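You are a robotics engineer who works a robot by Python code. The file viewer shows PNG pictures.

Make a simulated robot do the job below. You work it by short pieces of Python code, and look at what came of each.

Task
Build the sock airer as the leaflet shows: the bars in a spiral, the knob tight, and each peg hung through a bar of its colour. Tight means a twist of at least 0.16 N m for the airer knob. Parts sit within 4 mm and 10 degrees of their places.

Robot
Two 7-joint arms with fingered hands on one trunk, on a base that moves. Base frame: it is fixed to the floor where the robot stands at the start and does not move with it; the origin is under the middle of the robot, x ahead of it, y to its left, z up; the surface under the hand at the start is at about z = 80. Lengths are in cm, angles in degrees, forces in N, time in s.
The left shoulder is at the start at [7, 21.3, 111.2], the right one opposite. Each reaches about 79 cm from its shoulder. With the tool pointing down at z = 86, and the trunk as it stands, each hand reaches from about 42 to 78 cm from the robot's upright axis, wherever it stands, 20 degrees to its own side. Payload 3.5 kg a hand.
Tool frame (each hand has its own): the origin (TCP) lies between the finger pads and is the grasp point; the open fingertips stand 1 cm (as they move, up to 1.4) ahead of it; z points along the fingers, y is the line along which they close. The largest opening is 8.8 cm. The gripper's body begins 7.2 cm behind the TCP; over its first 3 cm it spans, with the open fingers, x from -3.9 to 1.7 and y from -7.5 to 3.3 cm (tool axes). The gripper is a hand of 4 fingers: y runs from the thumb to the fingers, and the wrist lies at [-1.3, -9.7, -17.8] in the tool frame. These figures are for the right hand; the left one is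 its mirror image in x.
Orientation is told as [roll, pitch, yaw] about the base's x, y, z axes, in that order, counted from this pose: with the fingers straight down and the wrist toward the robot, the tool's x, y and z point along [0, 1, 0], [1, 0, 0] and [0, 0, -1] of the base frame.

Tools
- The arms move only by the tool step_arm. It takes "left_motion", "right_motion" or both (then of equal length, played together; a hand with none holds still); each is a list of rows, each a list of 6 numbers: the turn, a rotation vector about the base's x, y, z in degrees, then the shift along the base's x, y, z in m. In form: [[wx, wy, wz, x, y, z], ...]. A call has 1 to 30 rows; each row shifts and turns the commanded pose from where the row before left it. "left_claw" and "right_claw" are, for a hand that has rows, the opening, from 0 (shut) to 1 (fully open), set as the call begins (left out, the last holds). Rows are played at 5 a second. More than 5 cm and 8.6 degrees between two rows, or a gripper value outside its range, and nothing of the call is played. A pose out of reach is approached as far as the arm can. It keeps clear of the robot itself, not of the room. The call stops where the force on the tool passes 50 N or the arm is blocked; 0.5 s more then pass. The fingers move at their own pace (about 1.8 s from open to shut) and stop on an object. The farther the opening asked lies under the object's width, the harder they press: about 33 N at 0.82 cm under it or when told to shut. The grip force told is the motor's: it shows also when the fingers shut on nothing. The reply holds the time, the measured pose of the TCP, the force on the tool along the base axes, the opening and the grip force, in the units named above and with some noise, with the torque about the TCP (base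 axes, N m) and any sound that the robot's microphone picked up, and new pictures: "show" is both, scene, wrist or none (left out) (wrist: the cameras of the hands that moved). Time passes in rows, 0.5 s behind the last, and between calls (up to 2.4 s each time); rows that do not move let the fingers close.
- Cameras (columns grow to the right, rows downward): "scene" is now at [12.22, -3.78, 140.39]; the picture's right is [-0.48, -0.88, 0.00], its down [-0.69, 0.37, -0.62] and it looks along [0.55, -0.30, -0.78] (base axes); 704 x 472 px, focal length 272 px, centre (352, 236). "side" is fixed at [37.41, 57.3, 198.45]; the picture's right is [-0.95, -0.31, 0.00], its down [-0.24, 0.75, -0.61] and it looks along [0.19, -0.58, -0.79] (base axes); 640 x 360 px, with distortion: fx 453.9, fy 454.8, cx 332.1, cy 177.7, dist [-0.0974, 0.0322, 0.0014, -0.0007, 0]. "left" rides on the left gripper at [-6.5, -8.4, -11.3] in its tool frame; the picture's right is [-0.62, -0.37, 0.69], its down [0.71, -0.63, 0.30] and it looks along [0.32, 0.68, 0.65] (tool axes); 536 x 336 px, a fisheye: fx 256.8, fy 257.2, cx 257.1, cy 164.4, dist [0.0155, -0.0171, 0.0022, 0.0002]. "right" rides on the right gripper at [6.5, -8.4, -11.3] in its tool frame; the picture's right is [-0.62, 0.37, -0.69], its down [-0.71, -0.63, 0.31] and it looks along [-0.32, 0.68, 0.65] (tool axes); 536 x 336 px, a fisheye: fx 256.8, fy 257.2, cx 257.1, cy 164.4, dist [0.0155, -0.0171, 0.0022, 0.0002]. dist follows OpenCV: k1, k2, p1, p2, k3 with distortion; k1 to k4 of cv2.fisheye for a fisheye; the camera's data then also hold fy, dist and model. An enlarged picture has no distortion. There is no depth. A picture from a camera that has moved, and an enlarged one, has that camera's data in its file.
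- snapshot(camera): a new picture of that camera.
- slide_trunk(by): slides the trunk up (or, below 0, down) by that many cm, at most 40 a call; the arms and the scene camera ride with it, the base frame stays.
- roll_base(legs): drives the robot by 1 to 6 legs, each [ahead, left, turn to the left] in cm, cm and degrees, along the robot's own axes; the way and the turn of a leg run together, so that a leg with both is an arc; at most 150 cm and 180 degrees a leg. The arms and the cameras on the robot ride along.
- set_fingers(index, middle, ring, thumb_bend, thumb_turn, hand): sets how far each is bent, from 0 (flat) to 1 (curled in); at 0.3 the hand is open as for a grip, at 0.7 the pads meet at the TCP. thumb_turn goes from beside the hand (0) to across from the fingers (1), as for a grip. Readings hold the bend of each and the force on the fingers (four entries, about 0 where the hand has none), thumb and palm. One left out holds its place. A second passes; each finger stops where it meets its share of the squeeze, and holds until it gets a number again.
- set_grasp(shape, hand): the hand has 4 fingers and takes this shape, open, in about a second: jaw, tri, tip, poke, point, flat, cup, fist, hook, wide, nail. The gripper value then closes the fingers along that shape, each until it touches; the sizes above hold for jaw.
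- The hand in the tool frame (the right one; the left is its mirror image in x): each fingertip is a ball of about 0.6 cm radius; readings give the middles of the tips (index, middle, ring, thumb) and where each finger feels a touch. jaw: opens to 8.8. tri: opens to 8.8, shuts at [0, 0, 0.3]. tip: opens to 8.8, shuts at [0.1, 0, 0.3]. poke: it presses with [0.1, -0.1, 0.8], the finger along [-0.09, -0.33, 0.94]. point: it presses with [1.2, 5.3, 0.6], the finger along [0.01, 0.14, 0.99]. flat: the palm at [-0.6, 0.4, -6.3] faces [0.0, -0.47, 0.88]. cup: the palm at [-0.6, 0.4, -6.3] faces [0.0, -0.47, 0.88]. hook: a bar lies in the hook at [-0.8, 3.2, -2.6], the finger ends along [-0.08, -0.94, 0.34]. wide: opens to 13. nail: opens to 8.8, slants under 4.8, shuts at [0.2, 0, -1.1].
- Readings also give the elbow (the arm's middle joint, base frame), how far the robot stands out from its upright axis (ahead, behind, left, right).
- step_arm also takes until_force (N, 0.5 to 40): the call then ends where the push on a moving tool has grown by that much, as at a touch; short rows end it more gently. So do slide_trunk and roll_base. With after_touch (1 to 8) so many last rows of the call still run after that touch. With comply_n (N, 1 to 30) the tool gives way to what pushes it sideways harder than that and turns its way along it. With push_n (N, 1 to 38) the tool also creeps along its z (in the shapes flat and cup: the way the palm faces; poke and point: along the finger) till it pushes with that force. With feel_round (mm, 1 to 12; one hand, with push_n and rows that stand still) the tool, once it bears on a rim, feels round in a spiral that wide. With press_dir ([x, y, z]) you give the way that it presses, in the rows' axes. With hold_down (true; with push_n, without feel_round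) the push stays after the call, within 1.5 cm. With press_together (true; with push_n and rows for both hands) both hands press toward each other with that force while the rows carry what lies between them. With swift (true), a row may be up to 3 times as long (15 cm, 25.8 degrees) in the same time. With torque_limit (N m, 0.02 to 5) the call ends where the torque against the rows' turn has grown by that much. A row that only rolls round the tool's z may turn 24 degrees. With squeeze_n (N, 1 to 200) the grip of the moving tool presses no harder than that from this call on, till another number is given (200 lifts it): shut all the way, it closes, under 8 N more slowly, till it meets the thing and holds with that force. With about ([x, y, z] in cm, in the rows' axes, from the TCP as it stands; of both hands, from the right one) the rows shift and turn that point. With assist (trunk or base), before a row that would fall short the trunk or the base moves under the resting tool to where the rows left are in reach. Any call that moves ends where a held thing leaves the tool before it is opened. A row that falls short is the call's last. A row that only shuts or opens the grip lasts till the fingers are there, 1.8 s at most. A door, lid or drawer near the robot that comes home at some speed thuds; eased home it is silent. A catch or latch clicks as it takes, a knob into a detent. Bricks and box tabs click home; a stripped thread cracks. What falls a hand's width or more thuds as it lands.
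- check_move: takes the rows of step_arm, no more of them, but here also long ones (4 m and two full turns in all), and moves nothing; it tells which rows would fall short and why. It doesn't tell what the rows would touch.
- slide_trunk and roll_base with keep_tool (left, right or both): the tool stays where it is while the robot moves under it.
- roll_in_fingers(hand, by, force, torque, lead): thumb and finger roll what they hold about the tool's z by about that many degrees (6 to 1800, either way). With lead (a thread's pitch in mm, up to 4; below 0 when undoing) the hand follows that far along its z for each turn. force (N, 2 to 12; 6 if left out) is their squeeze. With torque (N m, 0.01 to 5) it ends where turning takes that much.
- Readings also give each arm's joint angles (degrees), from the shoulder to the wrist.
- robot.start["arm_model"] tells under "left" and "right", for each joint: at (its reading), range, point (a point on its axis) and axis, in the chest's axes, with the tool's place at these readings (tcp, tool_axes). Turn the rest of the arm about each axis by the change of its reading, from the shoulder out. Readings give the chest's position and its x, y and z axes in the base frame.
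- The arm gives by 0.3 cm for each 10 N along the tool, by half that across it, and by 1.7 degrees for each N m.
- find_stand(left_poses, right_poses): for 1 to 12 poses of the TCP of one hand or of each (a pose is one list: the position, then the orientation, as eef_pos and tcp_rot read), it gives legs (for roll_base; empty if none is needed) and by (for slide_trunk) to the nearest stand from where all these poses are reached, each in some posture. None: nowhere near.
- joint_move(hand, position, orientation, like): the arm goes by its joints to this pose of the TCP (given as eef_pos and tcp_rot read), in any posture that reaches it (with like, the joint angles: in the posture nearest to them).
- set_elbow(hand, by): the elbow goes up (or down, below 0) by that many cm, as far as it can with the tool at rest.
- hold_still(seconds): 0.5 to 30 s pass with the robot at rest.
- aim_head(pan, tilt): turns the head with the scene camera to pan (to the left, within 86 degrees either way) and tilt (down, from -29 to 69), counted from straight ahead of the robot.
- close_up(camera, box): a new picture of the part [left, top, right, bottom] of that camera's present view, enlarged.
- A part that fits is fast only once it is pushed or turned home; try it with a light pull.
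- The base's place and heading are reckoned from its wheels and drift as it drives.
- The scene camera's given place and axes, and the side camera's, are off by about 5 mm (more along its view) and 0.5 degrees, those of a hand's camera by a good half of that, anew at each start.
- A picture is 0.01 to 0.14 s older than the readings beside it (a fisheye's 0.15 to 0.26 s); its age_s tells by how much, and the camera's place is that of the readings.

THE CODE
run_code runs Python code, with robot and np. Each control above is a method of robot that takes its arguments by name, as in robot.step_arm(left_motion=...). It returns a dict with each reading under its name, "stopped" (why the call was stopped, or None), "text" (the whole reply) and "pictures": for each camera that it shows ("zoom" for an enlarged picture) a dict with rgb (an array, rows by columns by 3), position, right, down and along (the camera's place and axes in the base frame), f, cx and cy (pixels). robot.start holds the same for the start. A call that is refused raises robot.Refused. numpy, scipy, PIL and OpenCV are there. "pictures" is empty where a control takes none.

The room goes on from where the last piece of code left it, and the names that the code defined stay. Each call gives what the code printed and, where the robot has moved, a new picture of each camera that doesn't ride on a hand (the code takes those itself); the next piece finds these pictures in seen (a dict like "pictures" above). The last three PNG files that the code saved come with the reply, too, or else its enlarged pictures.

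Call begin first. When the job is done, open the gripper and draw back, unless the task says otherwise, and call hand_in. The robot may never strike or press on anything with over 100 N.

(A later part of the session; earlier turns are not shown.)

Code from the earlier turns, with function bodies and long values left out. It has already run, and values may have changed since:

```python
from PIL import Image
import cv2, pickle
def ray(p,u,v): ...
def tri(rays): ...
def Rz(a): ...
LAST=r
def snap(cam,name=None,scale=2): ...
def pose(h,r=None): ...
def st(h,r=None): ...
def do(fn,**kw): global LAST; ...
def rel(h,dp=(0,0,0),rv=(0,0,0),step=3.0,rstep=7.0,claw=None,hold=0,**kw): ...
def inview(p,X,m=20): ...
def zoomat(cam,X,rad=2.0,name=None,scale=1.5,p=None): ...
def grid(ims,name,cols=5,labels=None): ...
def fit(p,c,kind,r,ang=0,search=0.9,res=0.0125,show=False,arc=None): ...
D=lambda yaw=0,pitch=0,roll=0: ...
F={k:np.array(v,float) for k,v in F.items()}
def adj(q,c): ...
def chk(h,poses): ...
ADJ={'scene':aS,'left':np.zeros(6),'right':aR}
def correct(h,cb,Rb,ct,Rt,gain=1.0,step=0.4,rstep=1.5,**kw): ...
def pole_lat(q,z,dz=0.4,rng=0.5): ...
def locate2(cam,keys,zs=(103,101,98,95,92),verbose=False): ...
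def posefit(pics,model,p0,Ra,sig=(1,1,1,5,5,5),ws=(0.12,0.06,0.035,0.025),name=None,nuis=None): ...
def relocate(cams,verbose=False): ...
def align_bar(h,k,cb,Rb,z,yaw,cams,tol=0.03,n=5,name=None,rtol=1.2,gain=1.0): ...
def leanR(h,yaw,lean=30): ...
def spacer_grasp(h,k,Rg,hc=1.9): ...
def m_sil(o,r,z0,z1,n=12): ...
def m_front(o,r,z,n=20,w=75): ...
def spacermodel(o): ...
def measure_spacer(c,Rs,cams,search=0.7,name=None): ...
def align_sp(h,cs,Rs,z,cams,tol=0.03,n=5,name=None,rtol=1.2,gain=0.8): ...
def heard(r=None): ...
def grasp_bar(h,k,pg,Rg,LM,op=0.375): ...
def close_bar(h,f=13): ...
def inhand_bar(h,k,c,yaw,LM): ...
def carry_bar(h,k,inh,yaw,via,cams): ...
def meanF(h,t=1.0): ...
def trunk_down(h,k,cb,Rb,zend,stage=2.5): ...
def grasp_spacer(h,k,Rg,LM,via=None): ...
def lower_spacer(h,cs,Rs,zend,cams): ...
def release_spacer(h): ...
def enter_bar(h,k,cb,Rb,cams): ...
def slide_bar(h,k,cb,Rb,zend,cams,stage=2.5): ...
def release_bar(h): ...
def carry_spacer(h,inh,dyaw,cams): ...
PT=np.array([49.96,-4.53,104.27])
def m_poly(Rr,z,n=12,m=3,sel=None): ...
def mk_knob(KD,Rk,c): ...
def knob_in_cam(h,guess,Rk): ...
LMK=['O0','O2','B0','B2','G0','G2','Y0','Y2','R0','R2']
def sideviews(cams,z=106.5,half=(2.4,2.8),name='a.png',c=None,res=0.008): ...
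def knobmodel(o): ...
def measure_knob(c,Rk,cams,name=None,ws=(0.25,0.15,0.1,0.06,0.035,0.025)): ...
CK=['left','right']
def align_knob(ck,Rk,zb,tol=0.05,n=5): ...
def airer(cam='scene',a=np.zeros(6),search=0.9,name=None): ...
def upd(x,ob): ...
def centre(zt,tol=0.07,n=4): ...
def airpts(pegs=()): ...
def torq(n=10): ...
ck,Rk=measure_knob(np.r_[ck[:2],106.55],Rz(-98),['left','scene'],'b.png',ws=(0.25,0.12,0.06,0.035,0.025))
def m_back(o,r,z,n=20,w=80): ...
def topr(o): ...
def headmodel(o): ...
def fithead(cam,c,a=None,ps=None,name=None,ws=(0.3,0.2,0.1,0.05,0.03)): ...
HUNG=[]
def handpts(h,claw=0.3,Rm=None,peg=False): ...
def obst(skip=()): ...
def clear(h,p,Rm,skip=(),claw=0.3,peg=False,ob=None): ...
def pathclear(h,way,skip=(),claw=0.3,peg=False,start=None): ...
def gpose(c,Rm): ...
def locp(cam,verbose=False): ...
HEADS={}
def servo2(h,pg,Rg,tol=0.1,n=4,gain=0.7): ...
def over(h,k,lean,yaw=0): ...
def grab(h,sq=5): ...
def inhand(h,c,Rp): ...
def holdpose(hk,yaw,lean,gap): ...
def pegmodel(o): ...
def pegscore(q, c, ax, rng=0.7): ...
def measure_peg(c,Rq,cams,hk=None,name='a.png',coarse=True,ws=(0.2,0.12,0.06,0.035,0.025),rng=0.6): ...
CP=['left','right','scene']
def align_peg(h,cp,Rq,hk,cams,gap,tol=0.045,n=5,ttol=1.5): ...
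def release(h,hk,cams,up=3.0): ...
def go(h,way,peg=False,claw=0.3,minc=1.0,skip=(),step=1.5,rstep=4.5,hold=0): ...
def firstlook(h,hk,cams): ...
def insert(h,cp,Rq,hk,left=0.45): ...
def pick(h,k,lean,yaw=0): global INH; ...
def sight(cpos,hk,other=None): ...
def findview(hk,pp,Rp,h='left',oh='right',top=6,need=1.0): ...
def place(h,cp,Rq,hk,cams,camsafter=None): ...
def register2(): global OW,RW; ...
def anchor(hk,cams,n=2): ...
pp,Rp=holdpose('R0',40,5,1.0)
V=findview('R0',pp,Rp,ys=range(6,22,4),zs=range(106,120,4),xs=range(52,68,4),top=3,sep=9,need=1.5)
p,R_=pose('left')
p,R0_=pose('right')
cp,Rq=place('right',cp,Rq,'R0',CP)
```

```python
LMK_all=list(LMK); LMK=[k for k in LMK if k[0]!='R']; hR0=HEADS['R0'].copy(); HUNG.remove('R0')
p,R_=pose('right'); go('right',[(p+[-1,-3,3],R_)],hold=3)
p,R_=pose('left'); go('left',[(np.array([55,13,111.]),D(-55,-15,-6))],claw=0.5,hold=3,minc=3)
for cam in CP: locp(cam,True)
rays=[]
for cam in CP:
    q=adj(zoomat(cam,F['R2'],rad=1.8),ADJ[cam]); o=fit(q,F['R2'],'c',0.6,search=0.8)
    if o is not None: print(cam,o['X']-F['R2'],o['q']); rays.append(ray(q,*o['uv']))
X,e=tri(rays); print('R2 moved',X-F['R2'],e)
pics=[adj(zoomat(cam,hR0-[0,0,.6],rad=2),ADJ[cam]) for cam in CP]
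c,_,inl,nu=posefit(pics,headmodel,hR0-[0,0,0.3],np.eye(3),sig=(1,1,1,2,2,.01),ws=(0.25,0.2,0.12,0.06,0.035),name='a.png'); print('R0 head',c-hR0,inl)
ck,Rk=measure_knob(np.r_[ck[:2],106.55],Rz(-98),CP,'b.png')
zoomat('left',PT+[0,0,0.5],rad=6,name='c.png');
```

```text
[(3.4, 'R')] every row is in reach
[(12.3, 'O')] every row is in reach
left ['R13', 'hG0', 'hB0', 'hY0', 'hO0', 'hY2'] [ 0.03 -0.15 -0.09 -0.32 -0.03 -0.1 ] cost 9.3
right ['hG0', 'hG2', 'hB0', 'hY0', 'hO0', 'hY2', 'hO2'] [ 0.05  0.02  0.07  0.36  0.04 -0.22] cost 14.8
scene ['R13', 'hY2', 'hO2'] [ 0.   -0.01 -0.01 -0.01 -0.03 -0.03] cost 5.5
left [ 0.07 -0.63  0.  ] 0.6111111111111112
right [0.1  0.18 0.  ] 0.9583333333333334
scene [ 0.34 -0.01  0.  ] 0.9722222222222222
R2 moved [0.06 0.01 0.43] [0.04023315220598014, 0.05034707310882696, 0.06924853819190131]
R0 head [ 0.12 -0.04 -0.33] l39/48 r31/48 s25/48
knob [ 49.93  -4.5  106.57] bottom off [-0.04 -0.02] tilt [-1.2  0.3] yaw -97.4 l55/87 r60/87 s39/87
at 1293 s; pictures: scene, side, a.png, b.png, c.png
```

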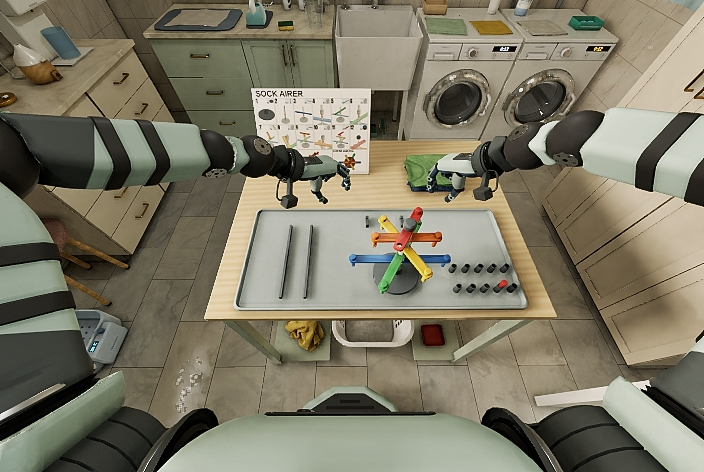

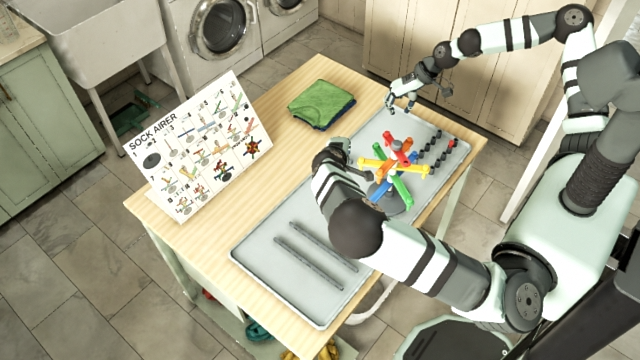

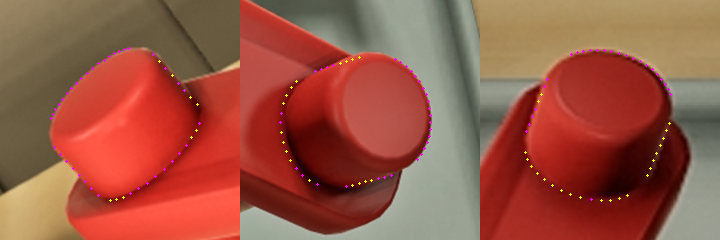

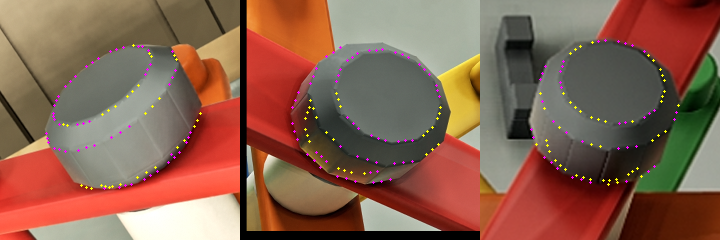

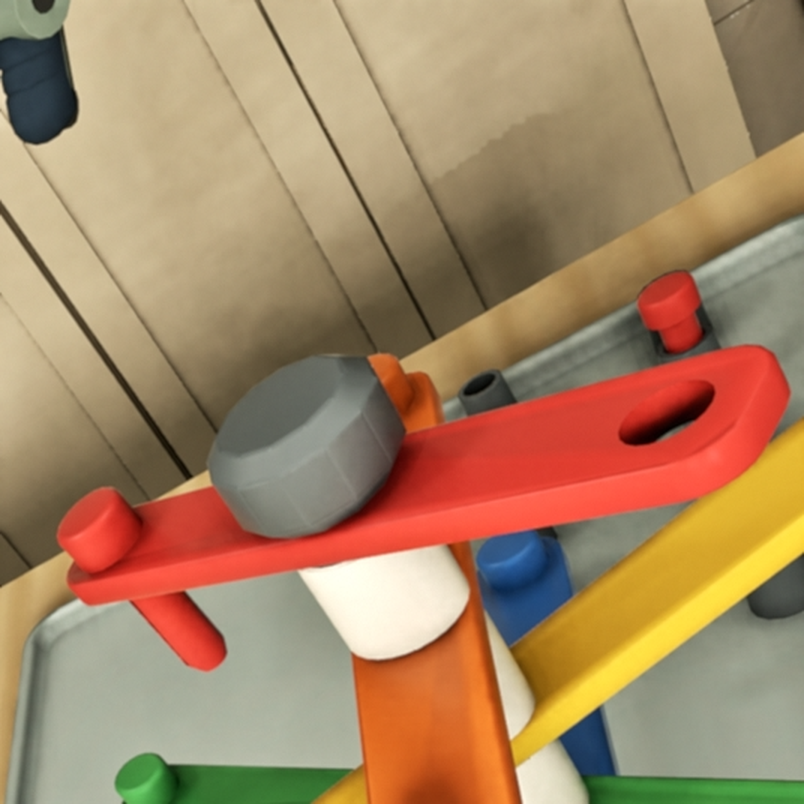

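```python
R2flat=F['R2'].copy(); R0flat=F['R0'].copy()
F['R2']=X.copy(); F['R0']=F['R0']+[0.05,-0.03,-0.33]; HEADS['R0']=c.copy(); HUNG.append('R0'); LMK=list(LMK_all)
p,R_=pose('right'); Rg=leanR('right',0,-5)
go('right',[(np.array([52,-20,110.]),leanR('right',20,0)),(np.array([45,-32,101.]),Rg),(np.array([44.5,-34,93.]),Rg)],minc=1.5,step=2)
pick('right','R13',-5)
sp=snap('scene')['position']; lp=snap('left')['position']
for yaw in(15,30,45,60,75):
    pp,Rp=holdpose('R2',yaw,-5,1.0)
    print(yaw,clear('right',pp,Rp,['R']),clear('right',pp-[0,0,4.8],Rp,['R']),round(sight(sp,'R2',('right',pp,Rp)),1),round(sight(lp,'R2',('right',pp,Rp)),1),chk('right',[(np.array([42,-16,112.]),Rp),(pp,Rp),(pp-[0,0,5],Rp)])[:120])
```

```text
[(5.7, 'pegR0'), (9.4, 'pegO2'), (5.9, 'R13')] every row is in reach
right ['R13'] [-0.1   0.09 -0.02 -0.05 -0.05  0.  ] cost 1.5
right [] [0. 0. 0. 0. 0. 0.] cost 0.0
servo 4 err [ 0.   -0.08 -0.11] rot [ 0.   0.  -0.1]
right pos [ 44.43 -33.95  85.86] eul [-5.   0.   0.1] F [ 0.4 -0.1 -0.9] T [ 0.02 -0.    0.02] gap 2.86 grip 0.0 ff [0.1, 0.0, 0.0, 0.0, 0.0, 0.1] | stop: None
   > right joints allow a turn about the tool's z of: [140.0, -210.0]
   > stops so far: 2
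right pos [ 44.45 -33.94  85.88] eul [-5.   0.   0.1] F [0.2 0.7 0.3] T [0.03 0.01 0.02] gap 1.07 grip 3.4 ff [2.3, 1.6, 0.0, 0.1, 3.7, 0.0] | stop: None
   > right joints allow a turn about the tool's z of: [140.0, -210.0]
   > stops so far: 2
[[0.69, 0.74, 0.39], [-0.42, 0.68, 0.28], None, [-0.05, -0.79, 0.17]] [[0.86, 1.01, 0.3], [-0.75, 1.0, 0.38], [-2.05, -0.46, -5.17], [-0.07, -1.38, 0.28]] [0.06 0.11 0.24]
[[0.57, 0.7, 0.36], [-0.5, 0.74, 0.28], None, [0.07, -0.83, 0.21]] 1.08 []
15 (4.1, 'pole', [-0.8, 1.9, 0.3]) (1.5, 'pole', [-0.8, 2.2, -0.4]) -0.7 2.2 every row is in reach
30 (4.3, 'pole', [-0.8, 1.9, 0.3]) (2.0, 'pole', [-0.8, 1.9, 0.3]) -0.9 2.0 every row is in reach
45 (4.6, 'pole', [-0.8, 1.9, 0.3]) (2.5, 'pole', [-0.8, 1.9, 0.3]) 1.4 1.8 every row is in reach
60 (4.9, 'pole', [-0.8, 1.9, 0.3]) (3.0, 'pole', [-0.8, 1.9, 0.3]) 1.6 1.8 every row is in reach
75 (5.0, 'pole', [0.0, -1.9, 0.3]) (3.3, 'pole', [0.0, -1.9, 0.3]) 1.2 1.8 every row is in reach
at 1312 s; pictures: scene, side, a.png
```

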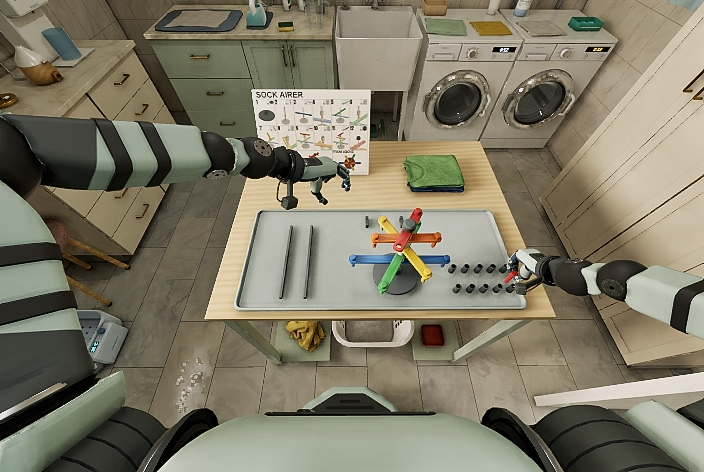

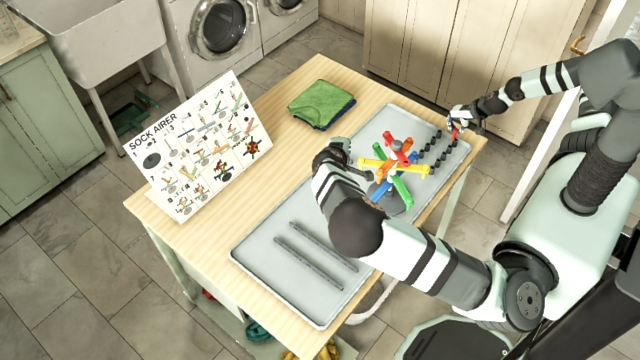

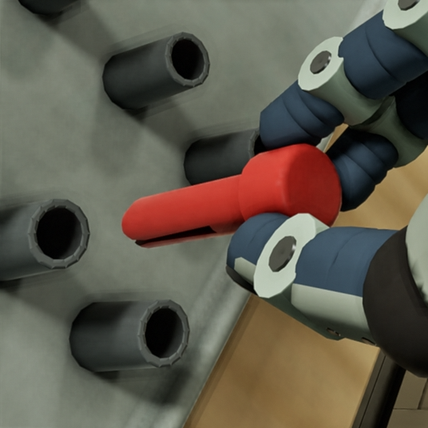

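```python
pp,Rp=holdpose('R2',55,-5,1.0)
A1,r1=handpts('left',0.5); p1,R1=pose('left'); A2,r2=handpts('right',0.3)
print('hands apart',(np.linalg.norm((p1+A1@R1.T)[:,None]-(pp+A2@Rp.T)[None],axis=2)-r1[:,None]-r2[None]).min())
p,R0_=pose('right')
go('right',[(np.array([44,-31,104.]),R0_),(np.array([42,-14,113.]),Rp),(np.array([43.5,-2,113.]),Rp),(pp,Rp)],peg=True,claw=0.15,minc=0.8,step=2,hold=4)
st('right')
cp,Rq=firstlook('right','R2',CP)
```

```text
hands apart 11.158647030355954
[(14.0, 'B'), (9.0, 'O'), (2.9, 'R'), (0.9, 'R')] every row is in reach
right pos [ 44.81  -1.36 110.97] eul [-5.  -0.3 54.9] F [ 0.8 -0.4 -0.6] T [0.01 0.05 0.03] gap 1.08 grip 4.0 ff [3.0, 1.7, 0.0, 0.0, 4.0, 0.0] | stop: None
   > right joints allow a turn about the tool's z of: [90.0, -140.0]
   > stops so far: 2
left ['hG0', 'hB0', 'hY0', 'hO0', 'hY2', 'hR0'] [ 0.03 -0.14 -0.08 -0.05  0.1  -0.34] cost 8.4
right ['R2', 'hG0', 'hG2', 'hO0', 'hY2', 'hR0'] [ 0.06 -0.23 -0.04  0.08  0.02 -0.31] cost 14.1
scene ['R2', 'hY2', 'hO2'] [ 0.01 -0.   -0.02 -0.02  0.02 -0.08] cost 5.4
peg tip [-0.14  0.13  1.11] tilt [-0.8 -2.3] l45/68 r54/68 s22/68
at 1320 s; pictures: scene, side, a.png, b.png
```

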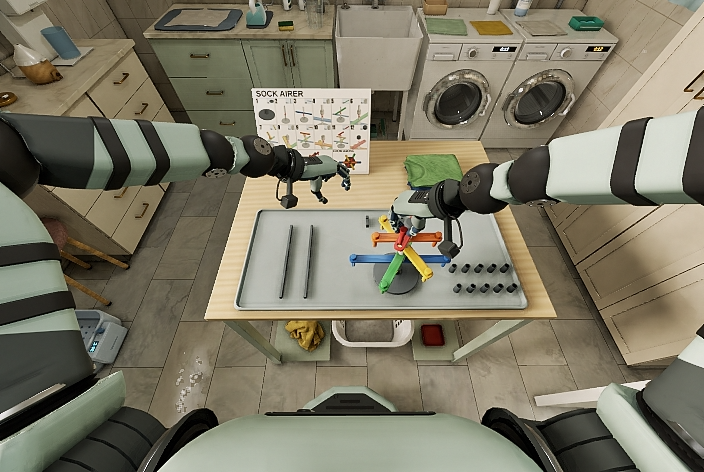

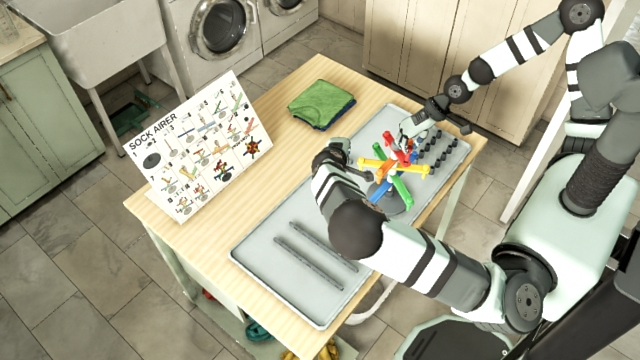

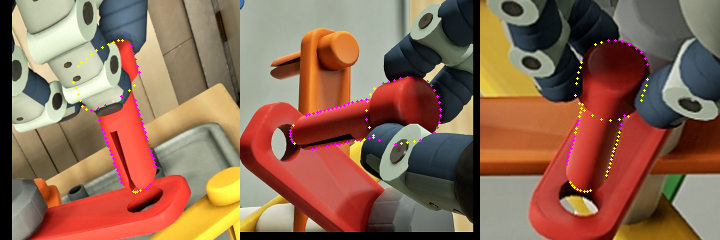

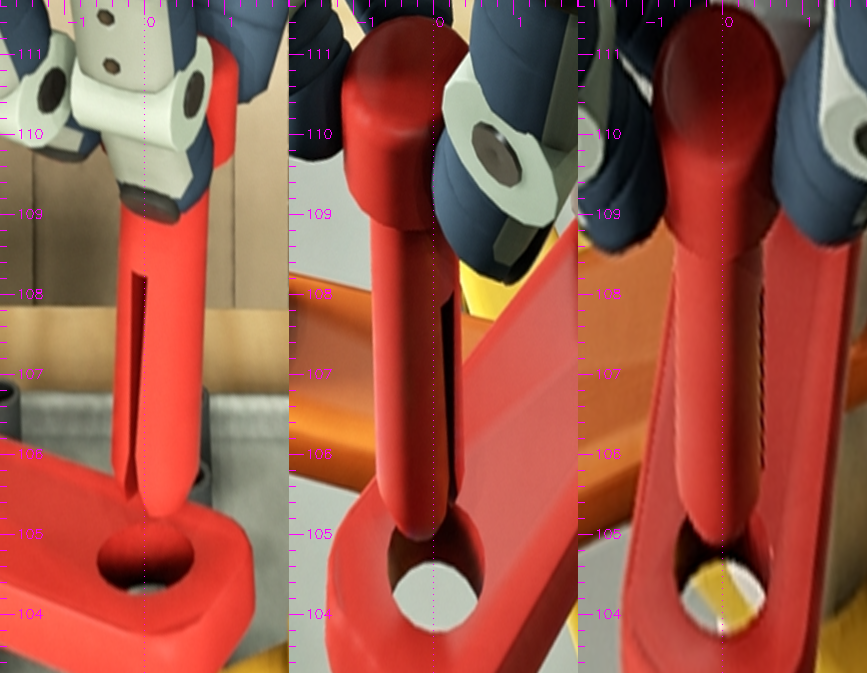

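```python
cp,Rq=measure_peg(cp,Rq,CK,'R2',coarse=False)
cp,Rq=place('right',cp,Rq,'R2',CK)
```

```text
peg tip [-0.12  0.15  1.13] tilt [-0.8 -2.3] l46/68 r53/68
peg tip [-0.02 -0.2   0.53] tilt [-0.1  0.2] l42/68 r52/68
peg tip [0.12 0.08 0.45] tilt [ 0.9 -0.7] l46/68 r54/68
peg tip [-0.05 -0.05  0.4 ] tilt [ 0.7 -0.7] l47/68 r53/68
peg tip [-0.01  0.06  0.47] tilt [ 0.9 -0.7] l46/68 r52/68
[(2.7, 'pole', [-0.8, 1.9, 0.3])]
right pos [ 44.98  -1.67 106.26] eul [-2.6  0.5 54.8] F [ 0.5 -0.   0.6] T [ 0.03 -0.04  0.03] gap 1.0 grip 4.1 ff [3.7, 2.4, 0.1, 0.1, 4.4, 0.0] | stop: None
   > right joints allow a turn about the tool's z of: [90.0, -140.0]
   > stops so far: 2
went [-0.2  -0.04 -4.12] of 4.119723403070933 [-0.02  0.15 -0.33] []
right pos [ 45.13  -1.77 109.35] eul [-2.6  0.5 54.8] F [-0.4 -1.  -0.2] T [-0.01  0.02 -0.02] gap 2.7 grip 0.1 ff [0.0, 0.1, 0.1, 0.0, 0.0, 0.1] | stop: None
   > right joints allow a turn about the tool's z of: [90.0, -140.0]
   > stops so far: 2
[]
head vs seated [-0.03 -0.16 -0.02] l13/48 r11/48
at 1334 s; pictures: scene, side, c.png, a.png, b.png
```

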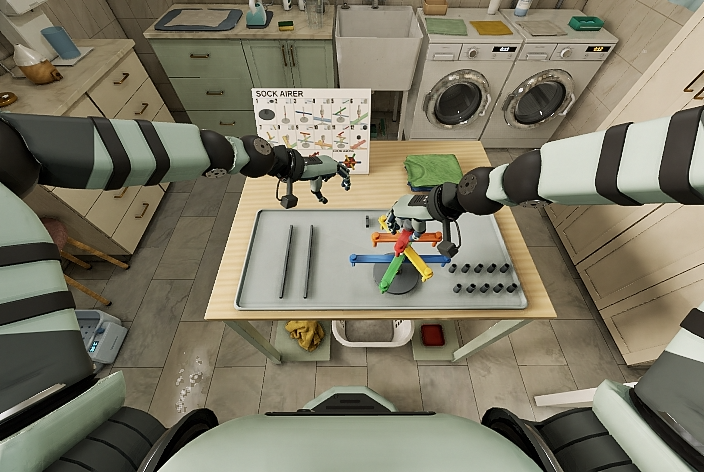

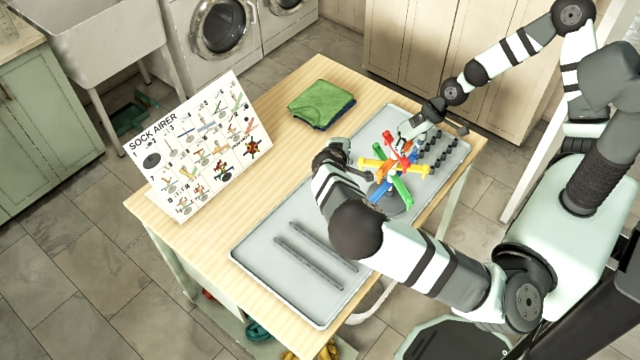

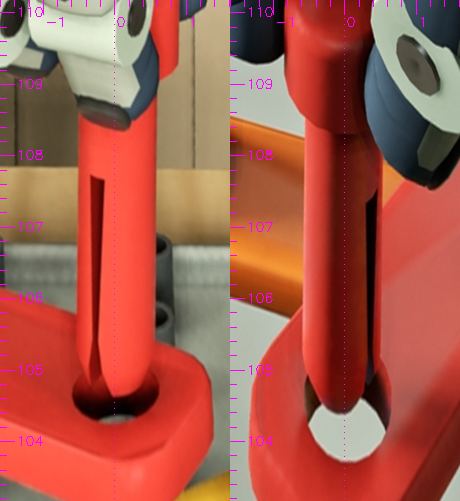

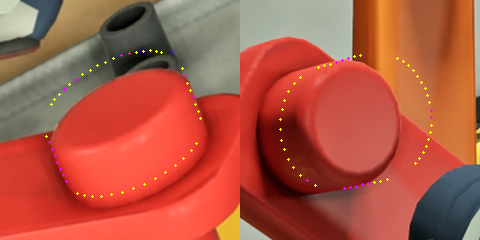

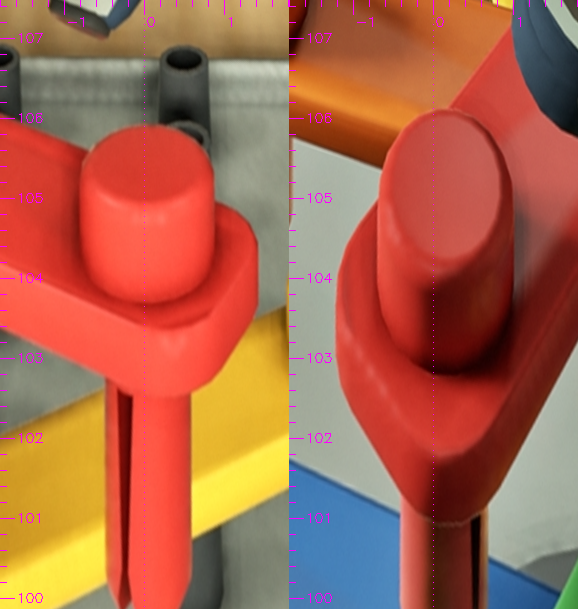

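```python
F['R2']=R2flat.copy(); F['R0']=R0flat.copy()
for k in('R0','R2'): HEADS[k]=F[k]+[0,0,1.12]
p,R_=pose('right')
Rr3=D(65,-15,6)
go('right',[(p+[0,0,3.5],R_),(np.array([47,-14,113.]),R_),(np.array([54,-24,108.]),Rr3)],step=2,hold=3)
go('left',[(np.array([55,17,108.]),D(-65,-15,-6))],claw=0.5,hold=4,minc=3)
for cam in CP: locp(cam,True)
ims=[]; FIN={}
for k in LMK:
    cams=[c for c in CP if inview(snap(c),HEADS[k]) and sight(snap(c)['position'],k)>-1]
    pics=[adj(zoomat(cam,HEADS[k]-[0,0,.6],rad=2),ADJ[cam]) for cam in cams]
    c,_,inl,nu=posefit(pics,headmodel,HEADS[k],np.eye(3),sig=(.5,.5,.5,1,1,.01),ws=(0.2,0.12,0.06,0.035),name='a.png'); FIN[k]=c
    im=np.array(Image.open('a.png'))[:,:,:3]; ims.append(cv2.resize(np.pad(im,((0,0),(0,720-im.shape[1]),(0,0))),(480,160)))
    print(k,'head above bar top %.2f'%(c[2]-F[k][2]),'off hole',(c-F[k])[:2],inl)
grid(ims,'a.png',3)
for c_ in 'BGYOR':
    d=FIN[c_+'0']-FIN[c_+'2']; print(c_,'heading %.1f'%np.degrees(np.arctan2(d[1],d[0])),'slope %.1f'%np.degrees(np.arcsin(d[2]/np.linalg.norm(d))),'middle',((FIN[c_+'0']+FIN[c_+'2'])/2).round(2))
ck,Rk=measure_knob(np.r_[ck[:2],106.55],Rz(-98),CP)
zoomat('scene',np.array([50,-4.5,95.]),rad=17,name='b.png'); snap('left','c.png')
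```

```text
[(2.9, 'pegR2'), (5.2, 'pole'), (8.0, 'pole')] every row is in reach
[(12.2, 'O')] every row is in reach
left ['hG0', 'hG2', 'hY0', 'hO0', 'hY2', 'hR0', 'hR2'] [ 0.03 -0.07 -0.05  0.01  0.07 -0.08] cost 7.9
right ['hG2', 'hB0', 'hY2', 'hO2', 'hR0'] [-0.01 -0.15 -0.09  0.13 -0.13 -0.02] cost 11.9
scene ['hY0', 'hO2', 'hR0'] [ 0.01 -0.01  0.03 -0.02 -0.   -0.05] cost 7.9
O0 head above bar top 1.13 off hole [-0.01  0.09] l23/48 r4/48 s21/48
O2 head above bar top 1.02 off hole [-0.01 -0.08] l8/48 r37/48 s32/48
B0 head above bar top 1.15 off hole [0.09 0.11] l28/48 r28/48 s23/48
B2 head above bar top 1.18 off hole [-0.11 -0.03] l14/48 r27/48 s25/48
G0 head above bar top 1.20 off hole [-0.01 -0.05] l30/48 r23/48 s11/48
G2 head above bar top 1.25 off hole [-0.03  0.11] l39/48 r32/48 s21/48
Y0 head above bar top 1.10 off hole [ 0.06 -0.03] l24/48 r17/48 s25/48
Y2 head above bar top 1.07 off hole [0.04 0.1 ] l35/48 r27/48 s20/48
R0 head above bar top 1.09 off hole [-0.01  0.17] l30/48 r36/48 s30/48
R2 head above bar top 1.16 off hole [ 0.02 -0.01] l32/48 r36/48 s22/48
B heading 89.6 slope -0.0 middle [49.91 -4.52 91.07]
G heading -29.7 slope -0.1 middle [49.91 -4.51 94.68]
Y heading 29.9 slope 0.1 middle [49.96 -4.5  98.17]
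O heading 90.4 slope 0.2 middle [ 49.92  -4.57 101.73]
R heading -28.9 slope -0.4 middle [ 49.93  -4.5  105.37]
knob [ 49.93  -4.52 106.59] bottom off [-0.05 -0.02] tilt [-0.9  0.4] yaw -97.5 l50/87 r57/87 s40/87
at 1340 s; pictures: scene, side, a.png, b.png, c.png
```

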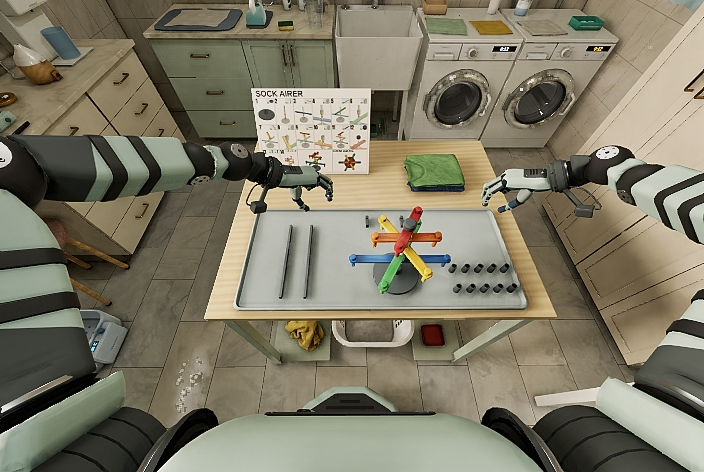

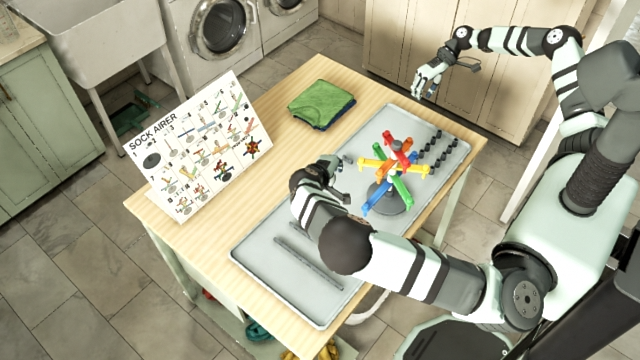

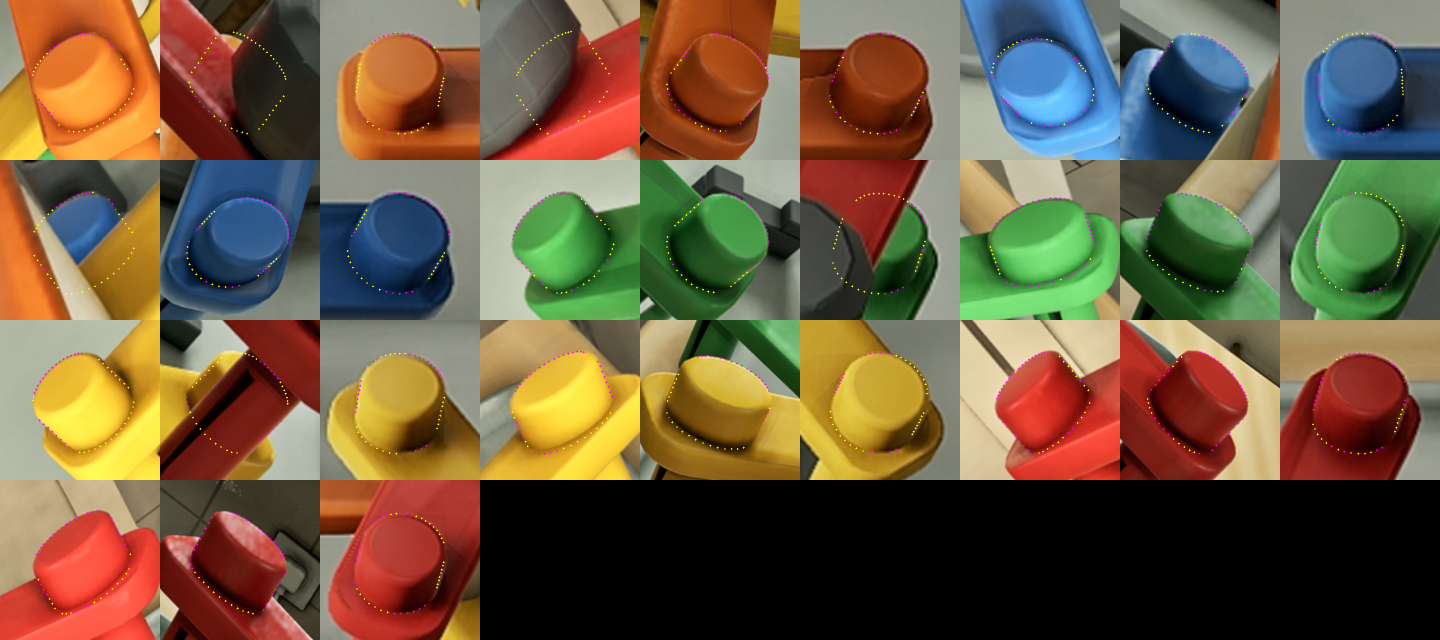

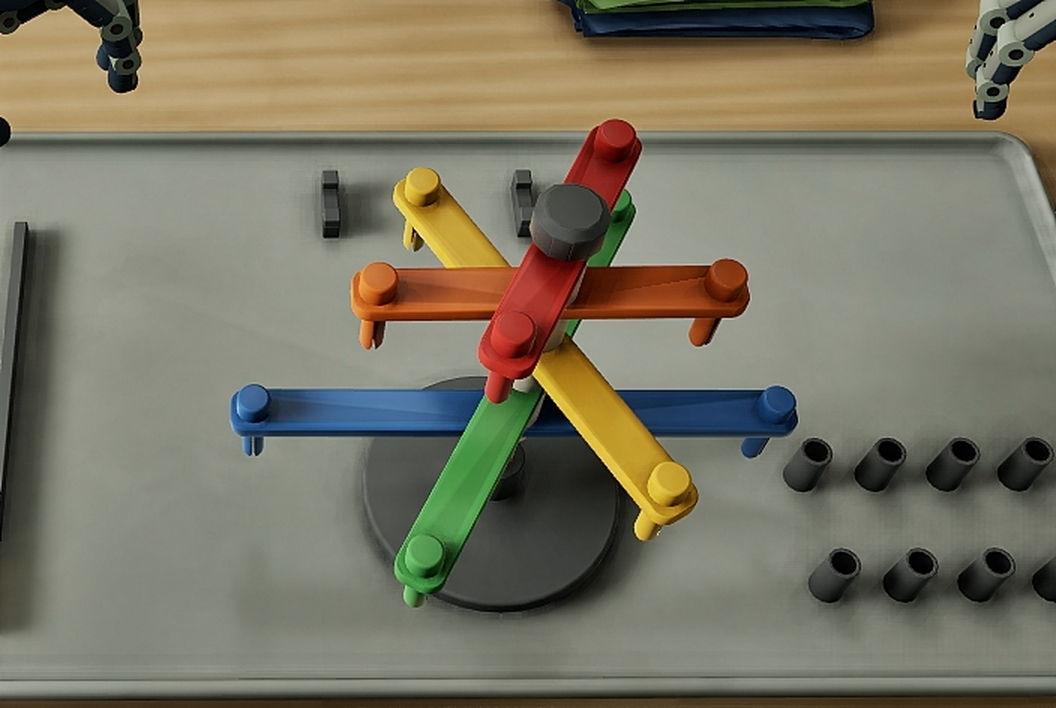

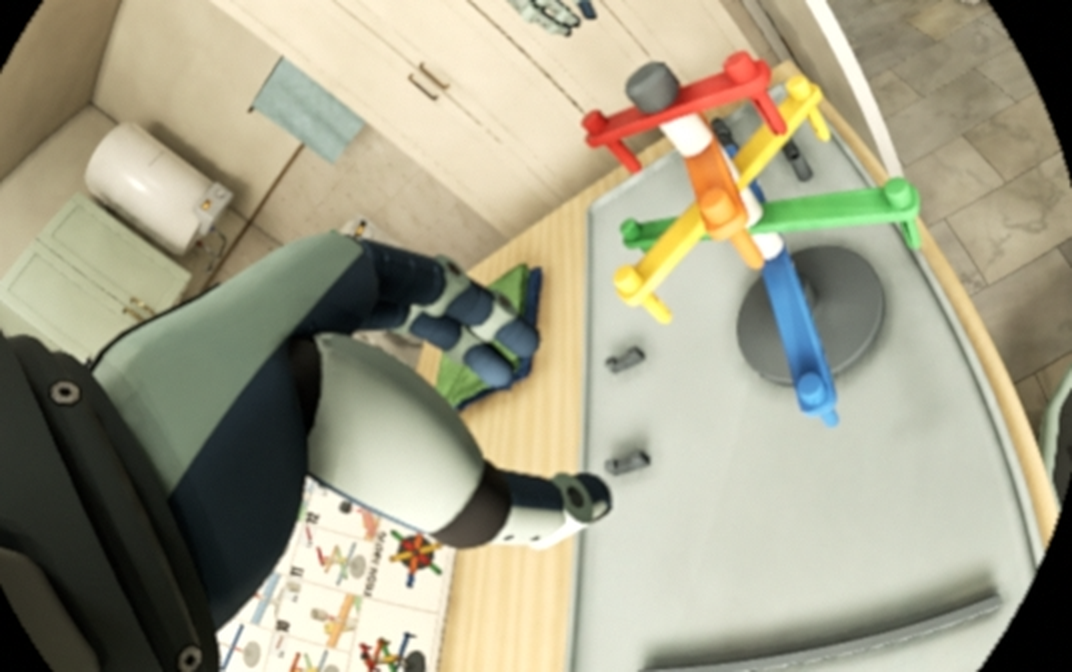

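```python
p,R_=pose('left'); go('left',[(p+[-6,12,2],R_)],claw=0.5,step=2)
p,R_=pose('right'); go('right',[(p+[-6,-8,2],R_)],step=2)
do('set_grasp',shape='jaw',hand='left'); do('set_grasp',shape='jaw',hand='right')
rel('left',claw=1.0,hold=4); rel('right',claw=1.0,hold=4); do('hold_still',seconds=3); st('left'); st('right'); print(heard())
zoomat('scene',np.array([50,-4.5,95.]),rad=17,name='b.png'); zoomat('side',np.array([50,-4.5,95.]),rad=18,name='a.png');
```

```text
[(12.7, 'O')] every row is in reach
[(11.0, 'pegO2')] every row is in reach
left pos [ 48.7   29.07 109.96] eul [ -6.2 -15.  -65. ] F [-0.   0.1  0.5] T [ 0.01  0.04 -0.01] gap 8.28 grip 0.1 ff [0.0, 0.1, 0.1, 0.0, 0.1, 0.0] | stop: None
   > stops so far: 2
right pos [ 48.02 -31.87 110.  ] eul [  6.2 -14.9  65.1] F [-0.4  0.  -0.3] T [-0.04 -0.03  0.  ] gap 8.61 grip 0.0 ff [0.1, 0.0, 0.0, 0.0, 0.0, 0.0] | stop: None
   > stops so far: 2
[]
at 1351 s; pictures: scene, side, b.png, a.png
```

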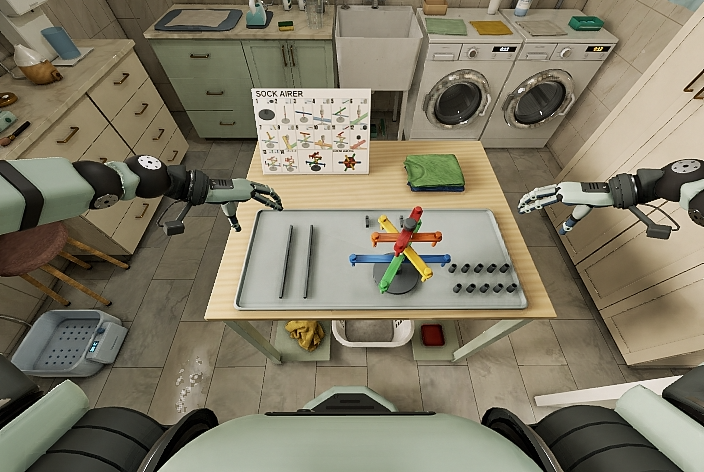

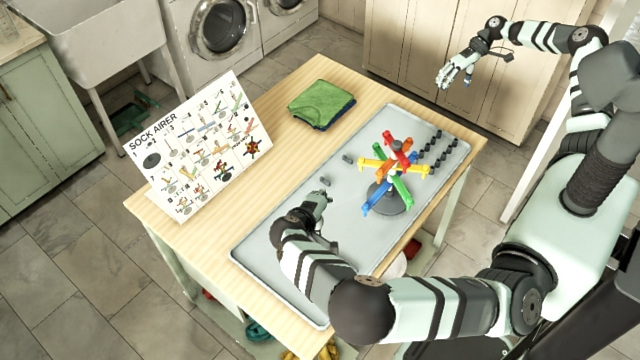

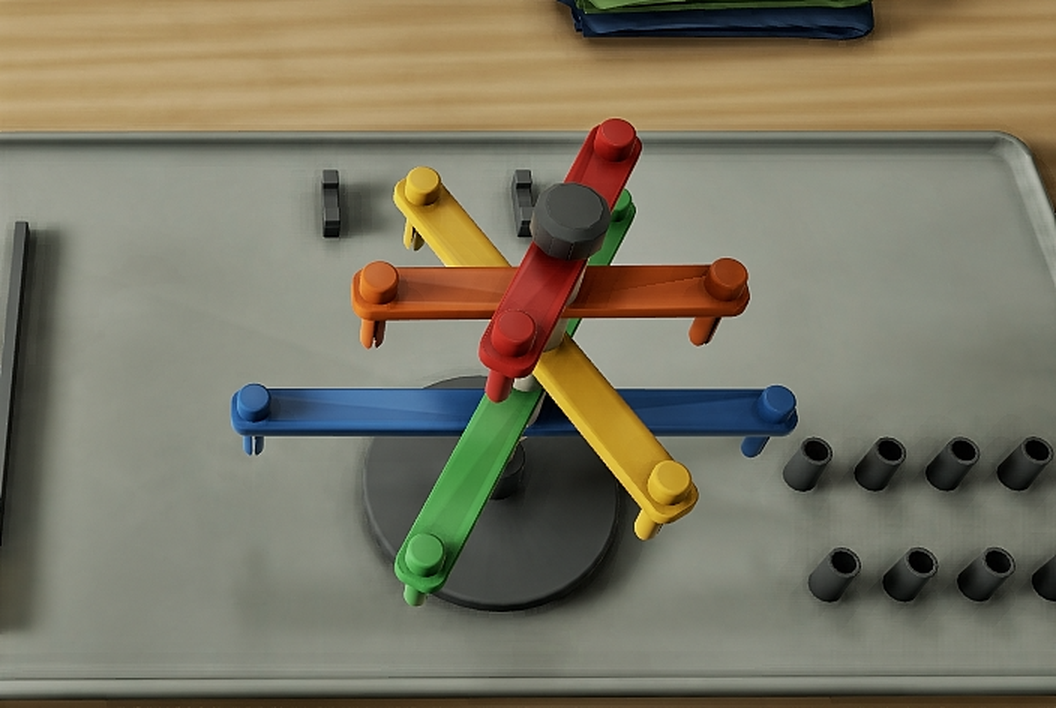

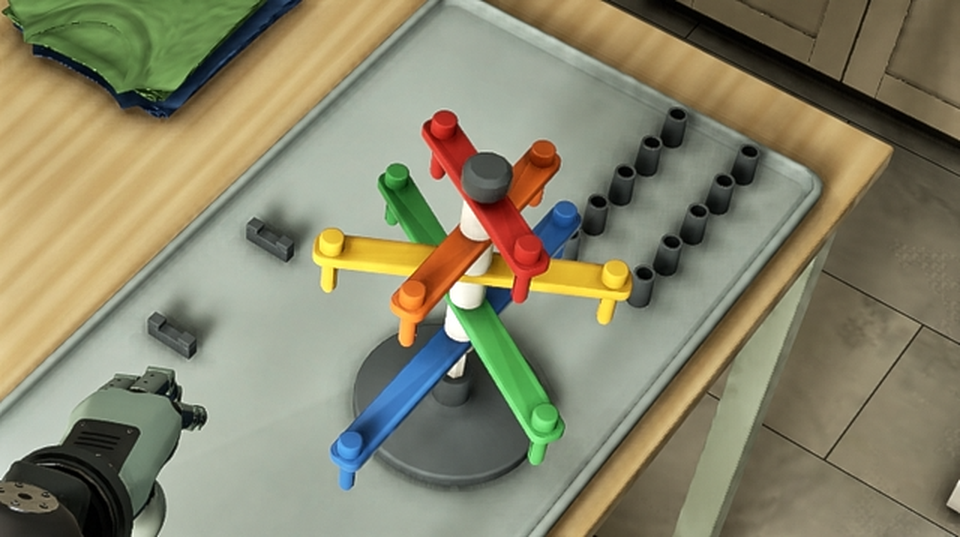

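Request:
hand_in()

```text
Handed in.
```

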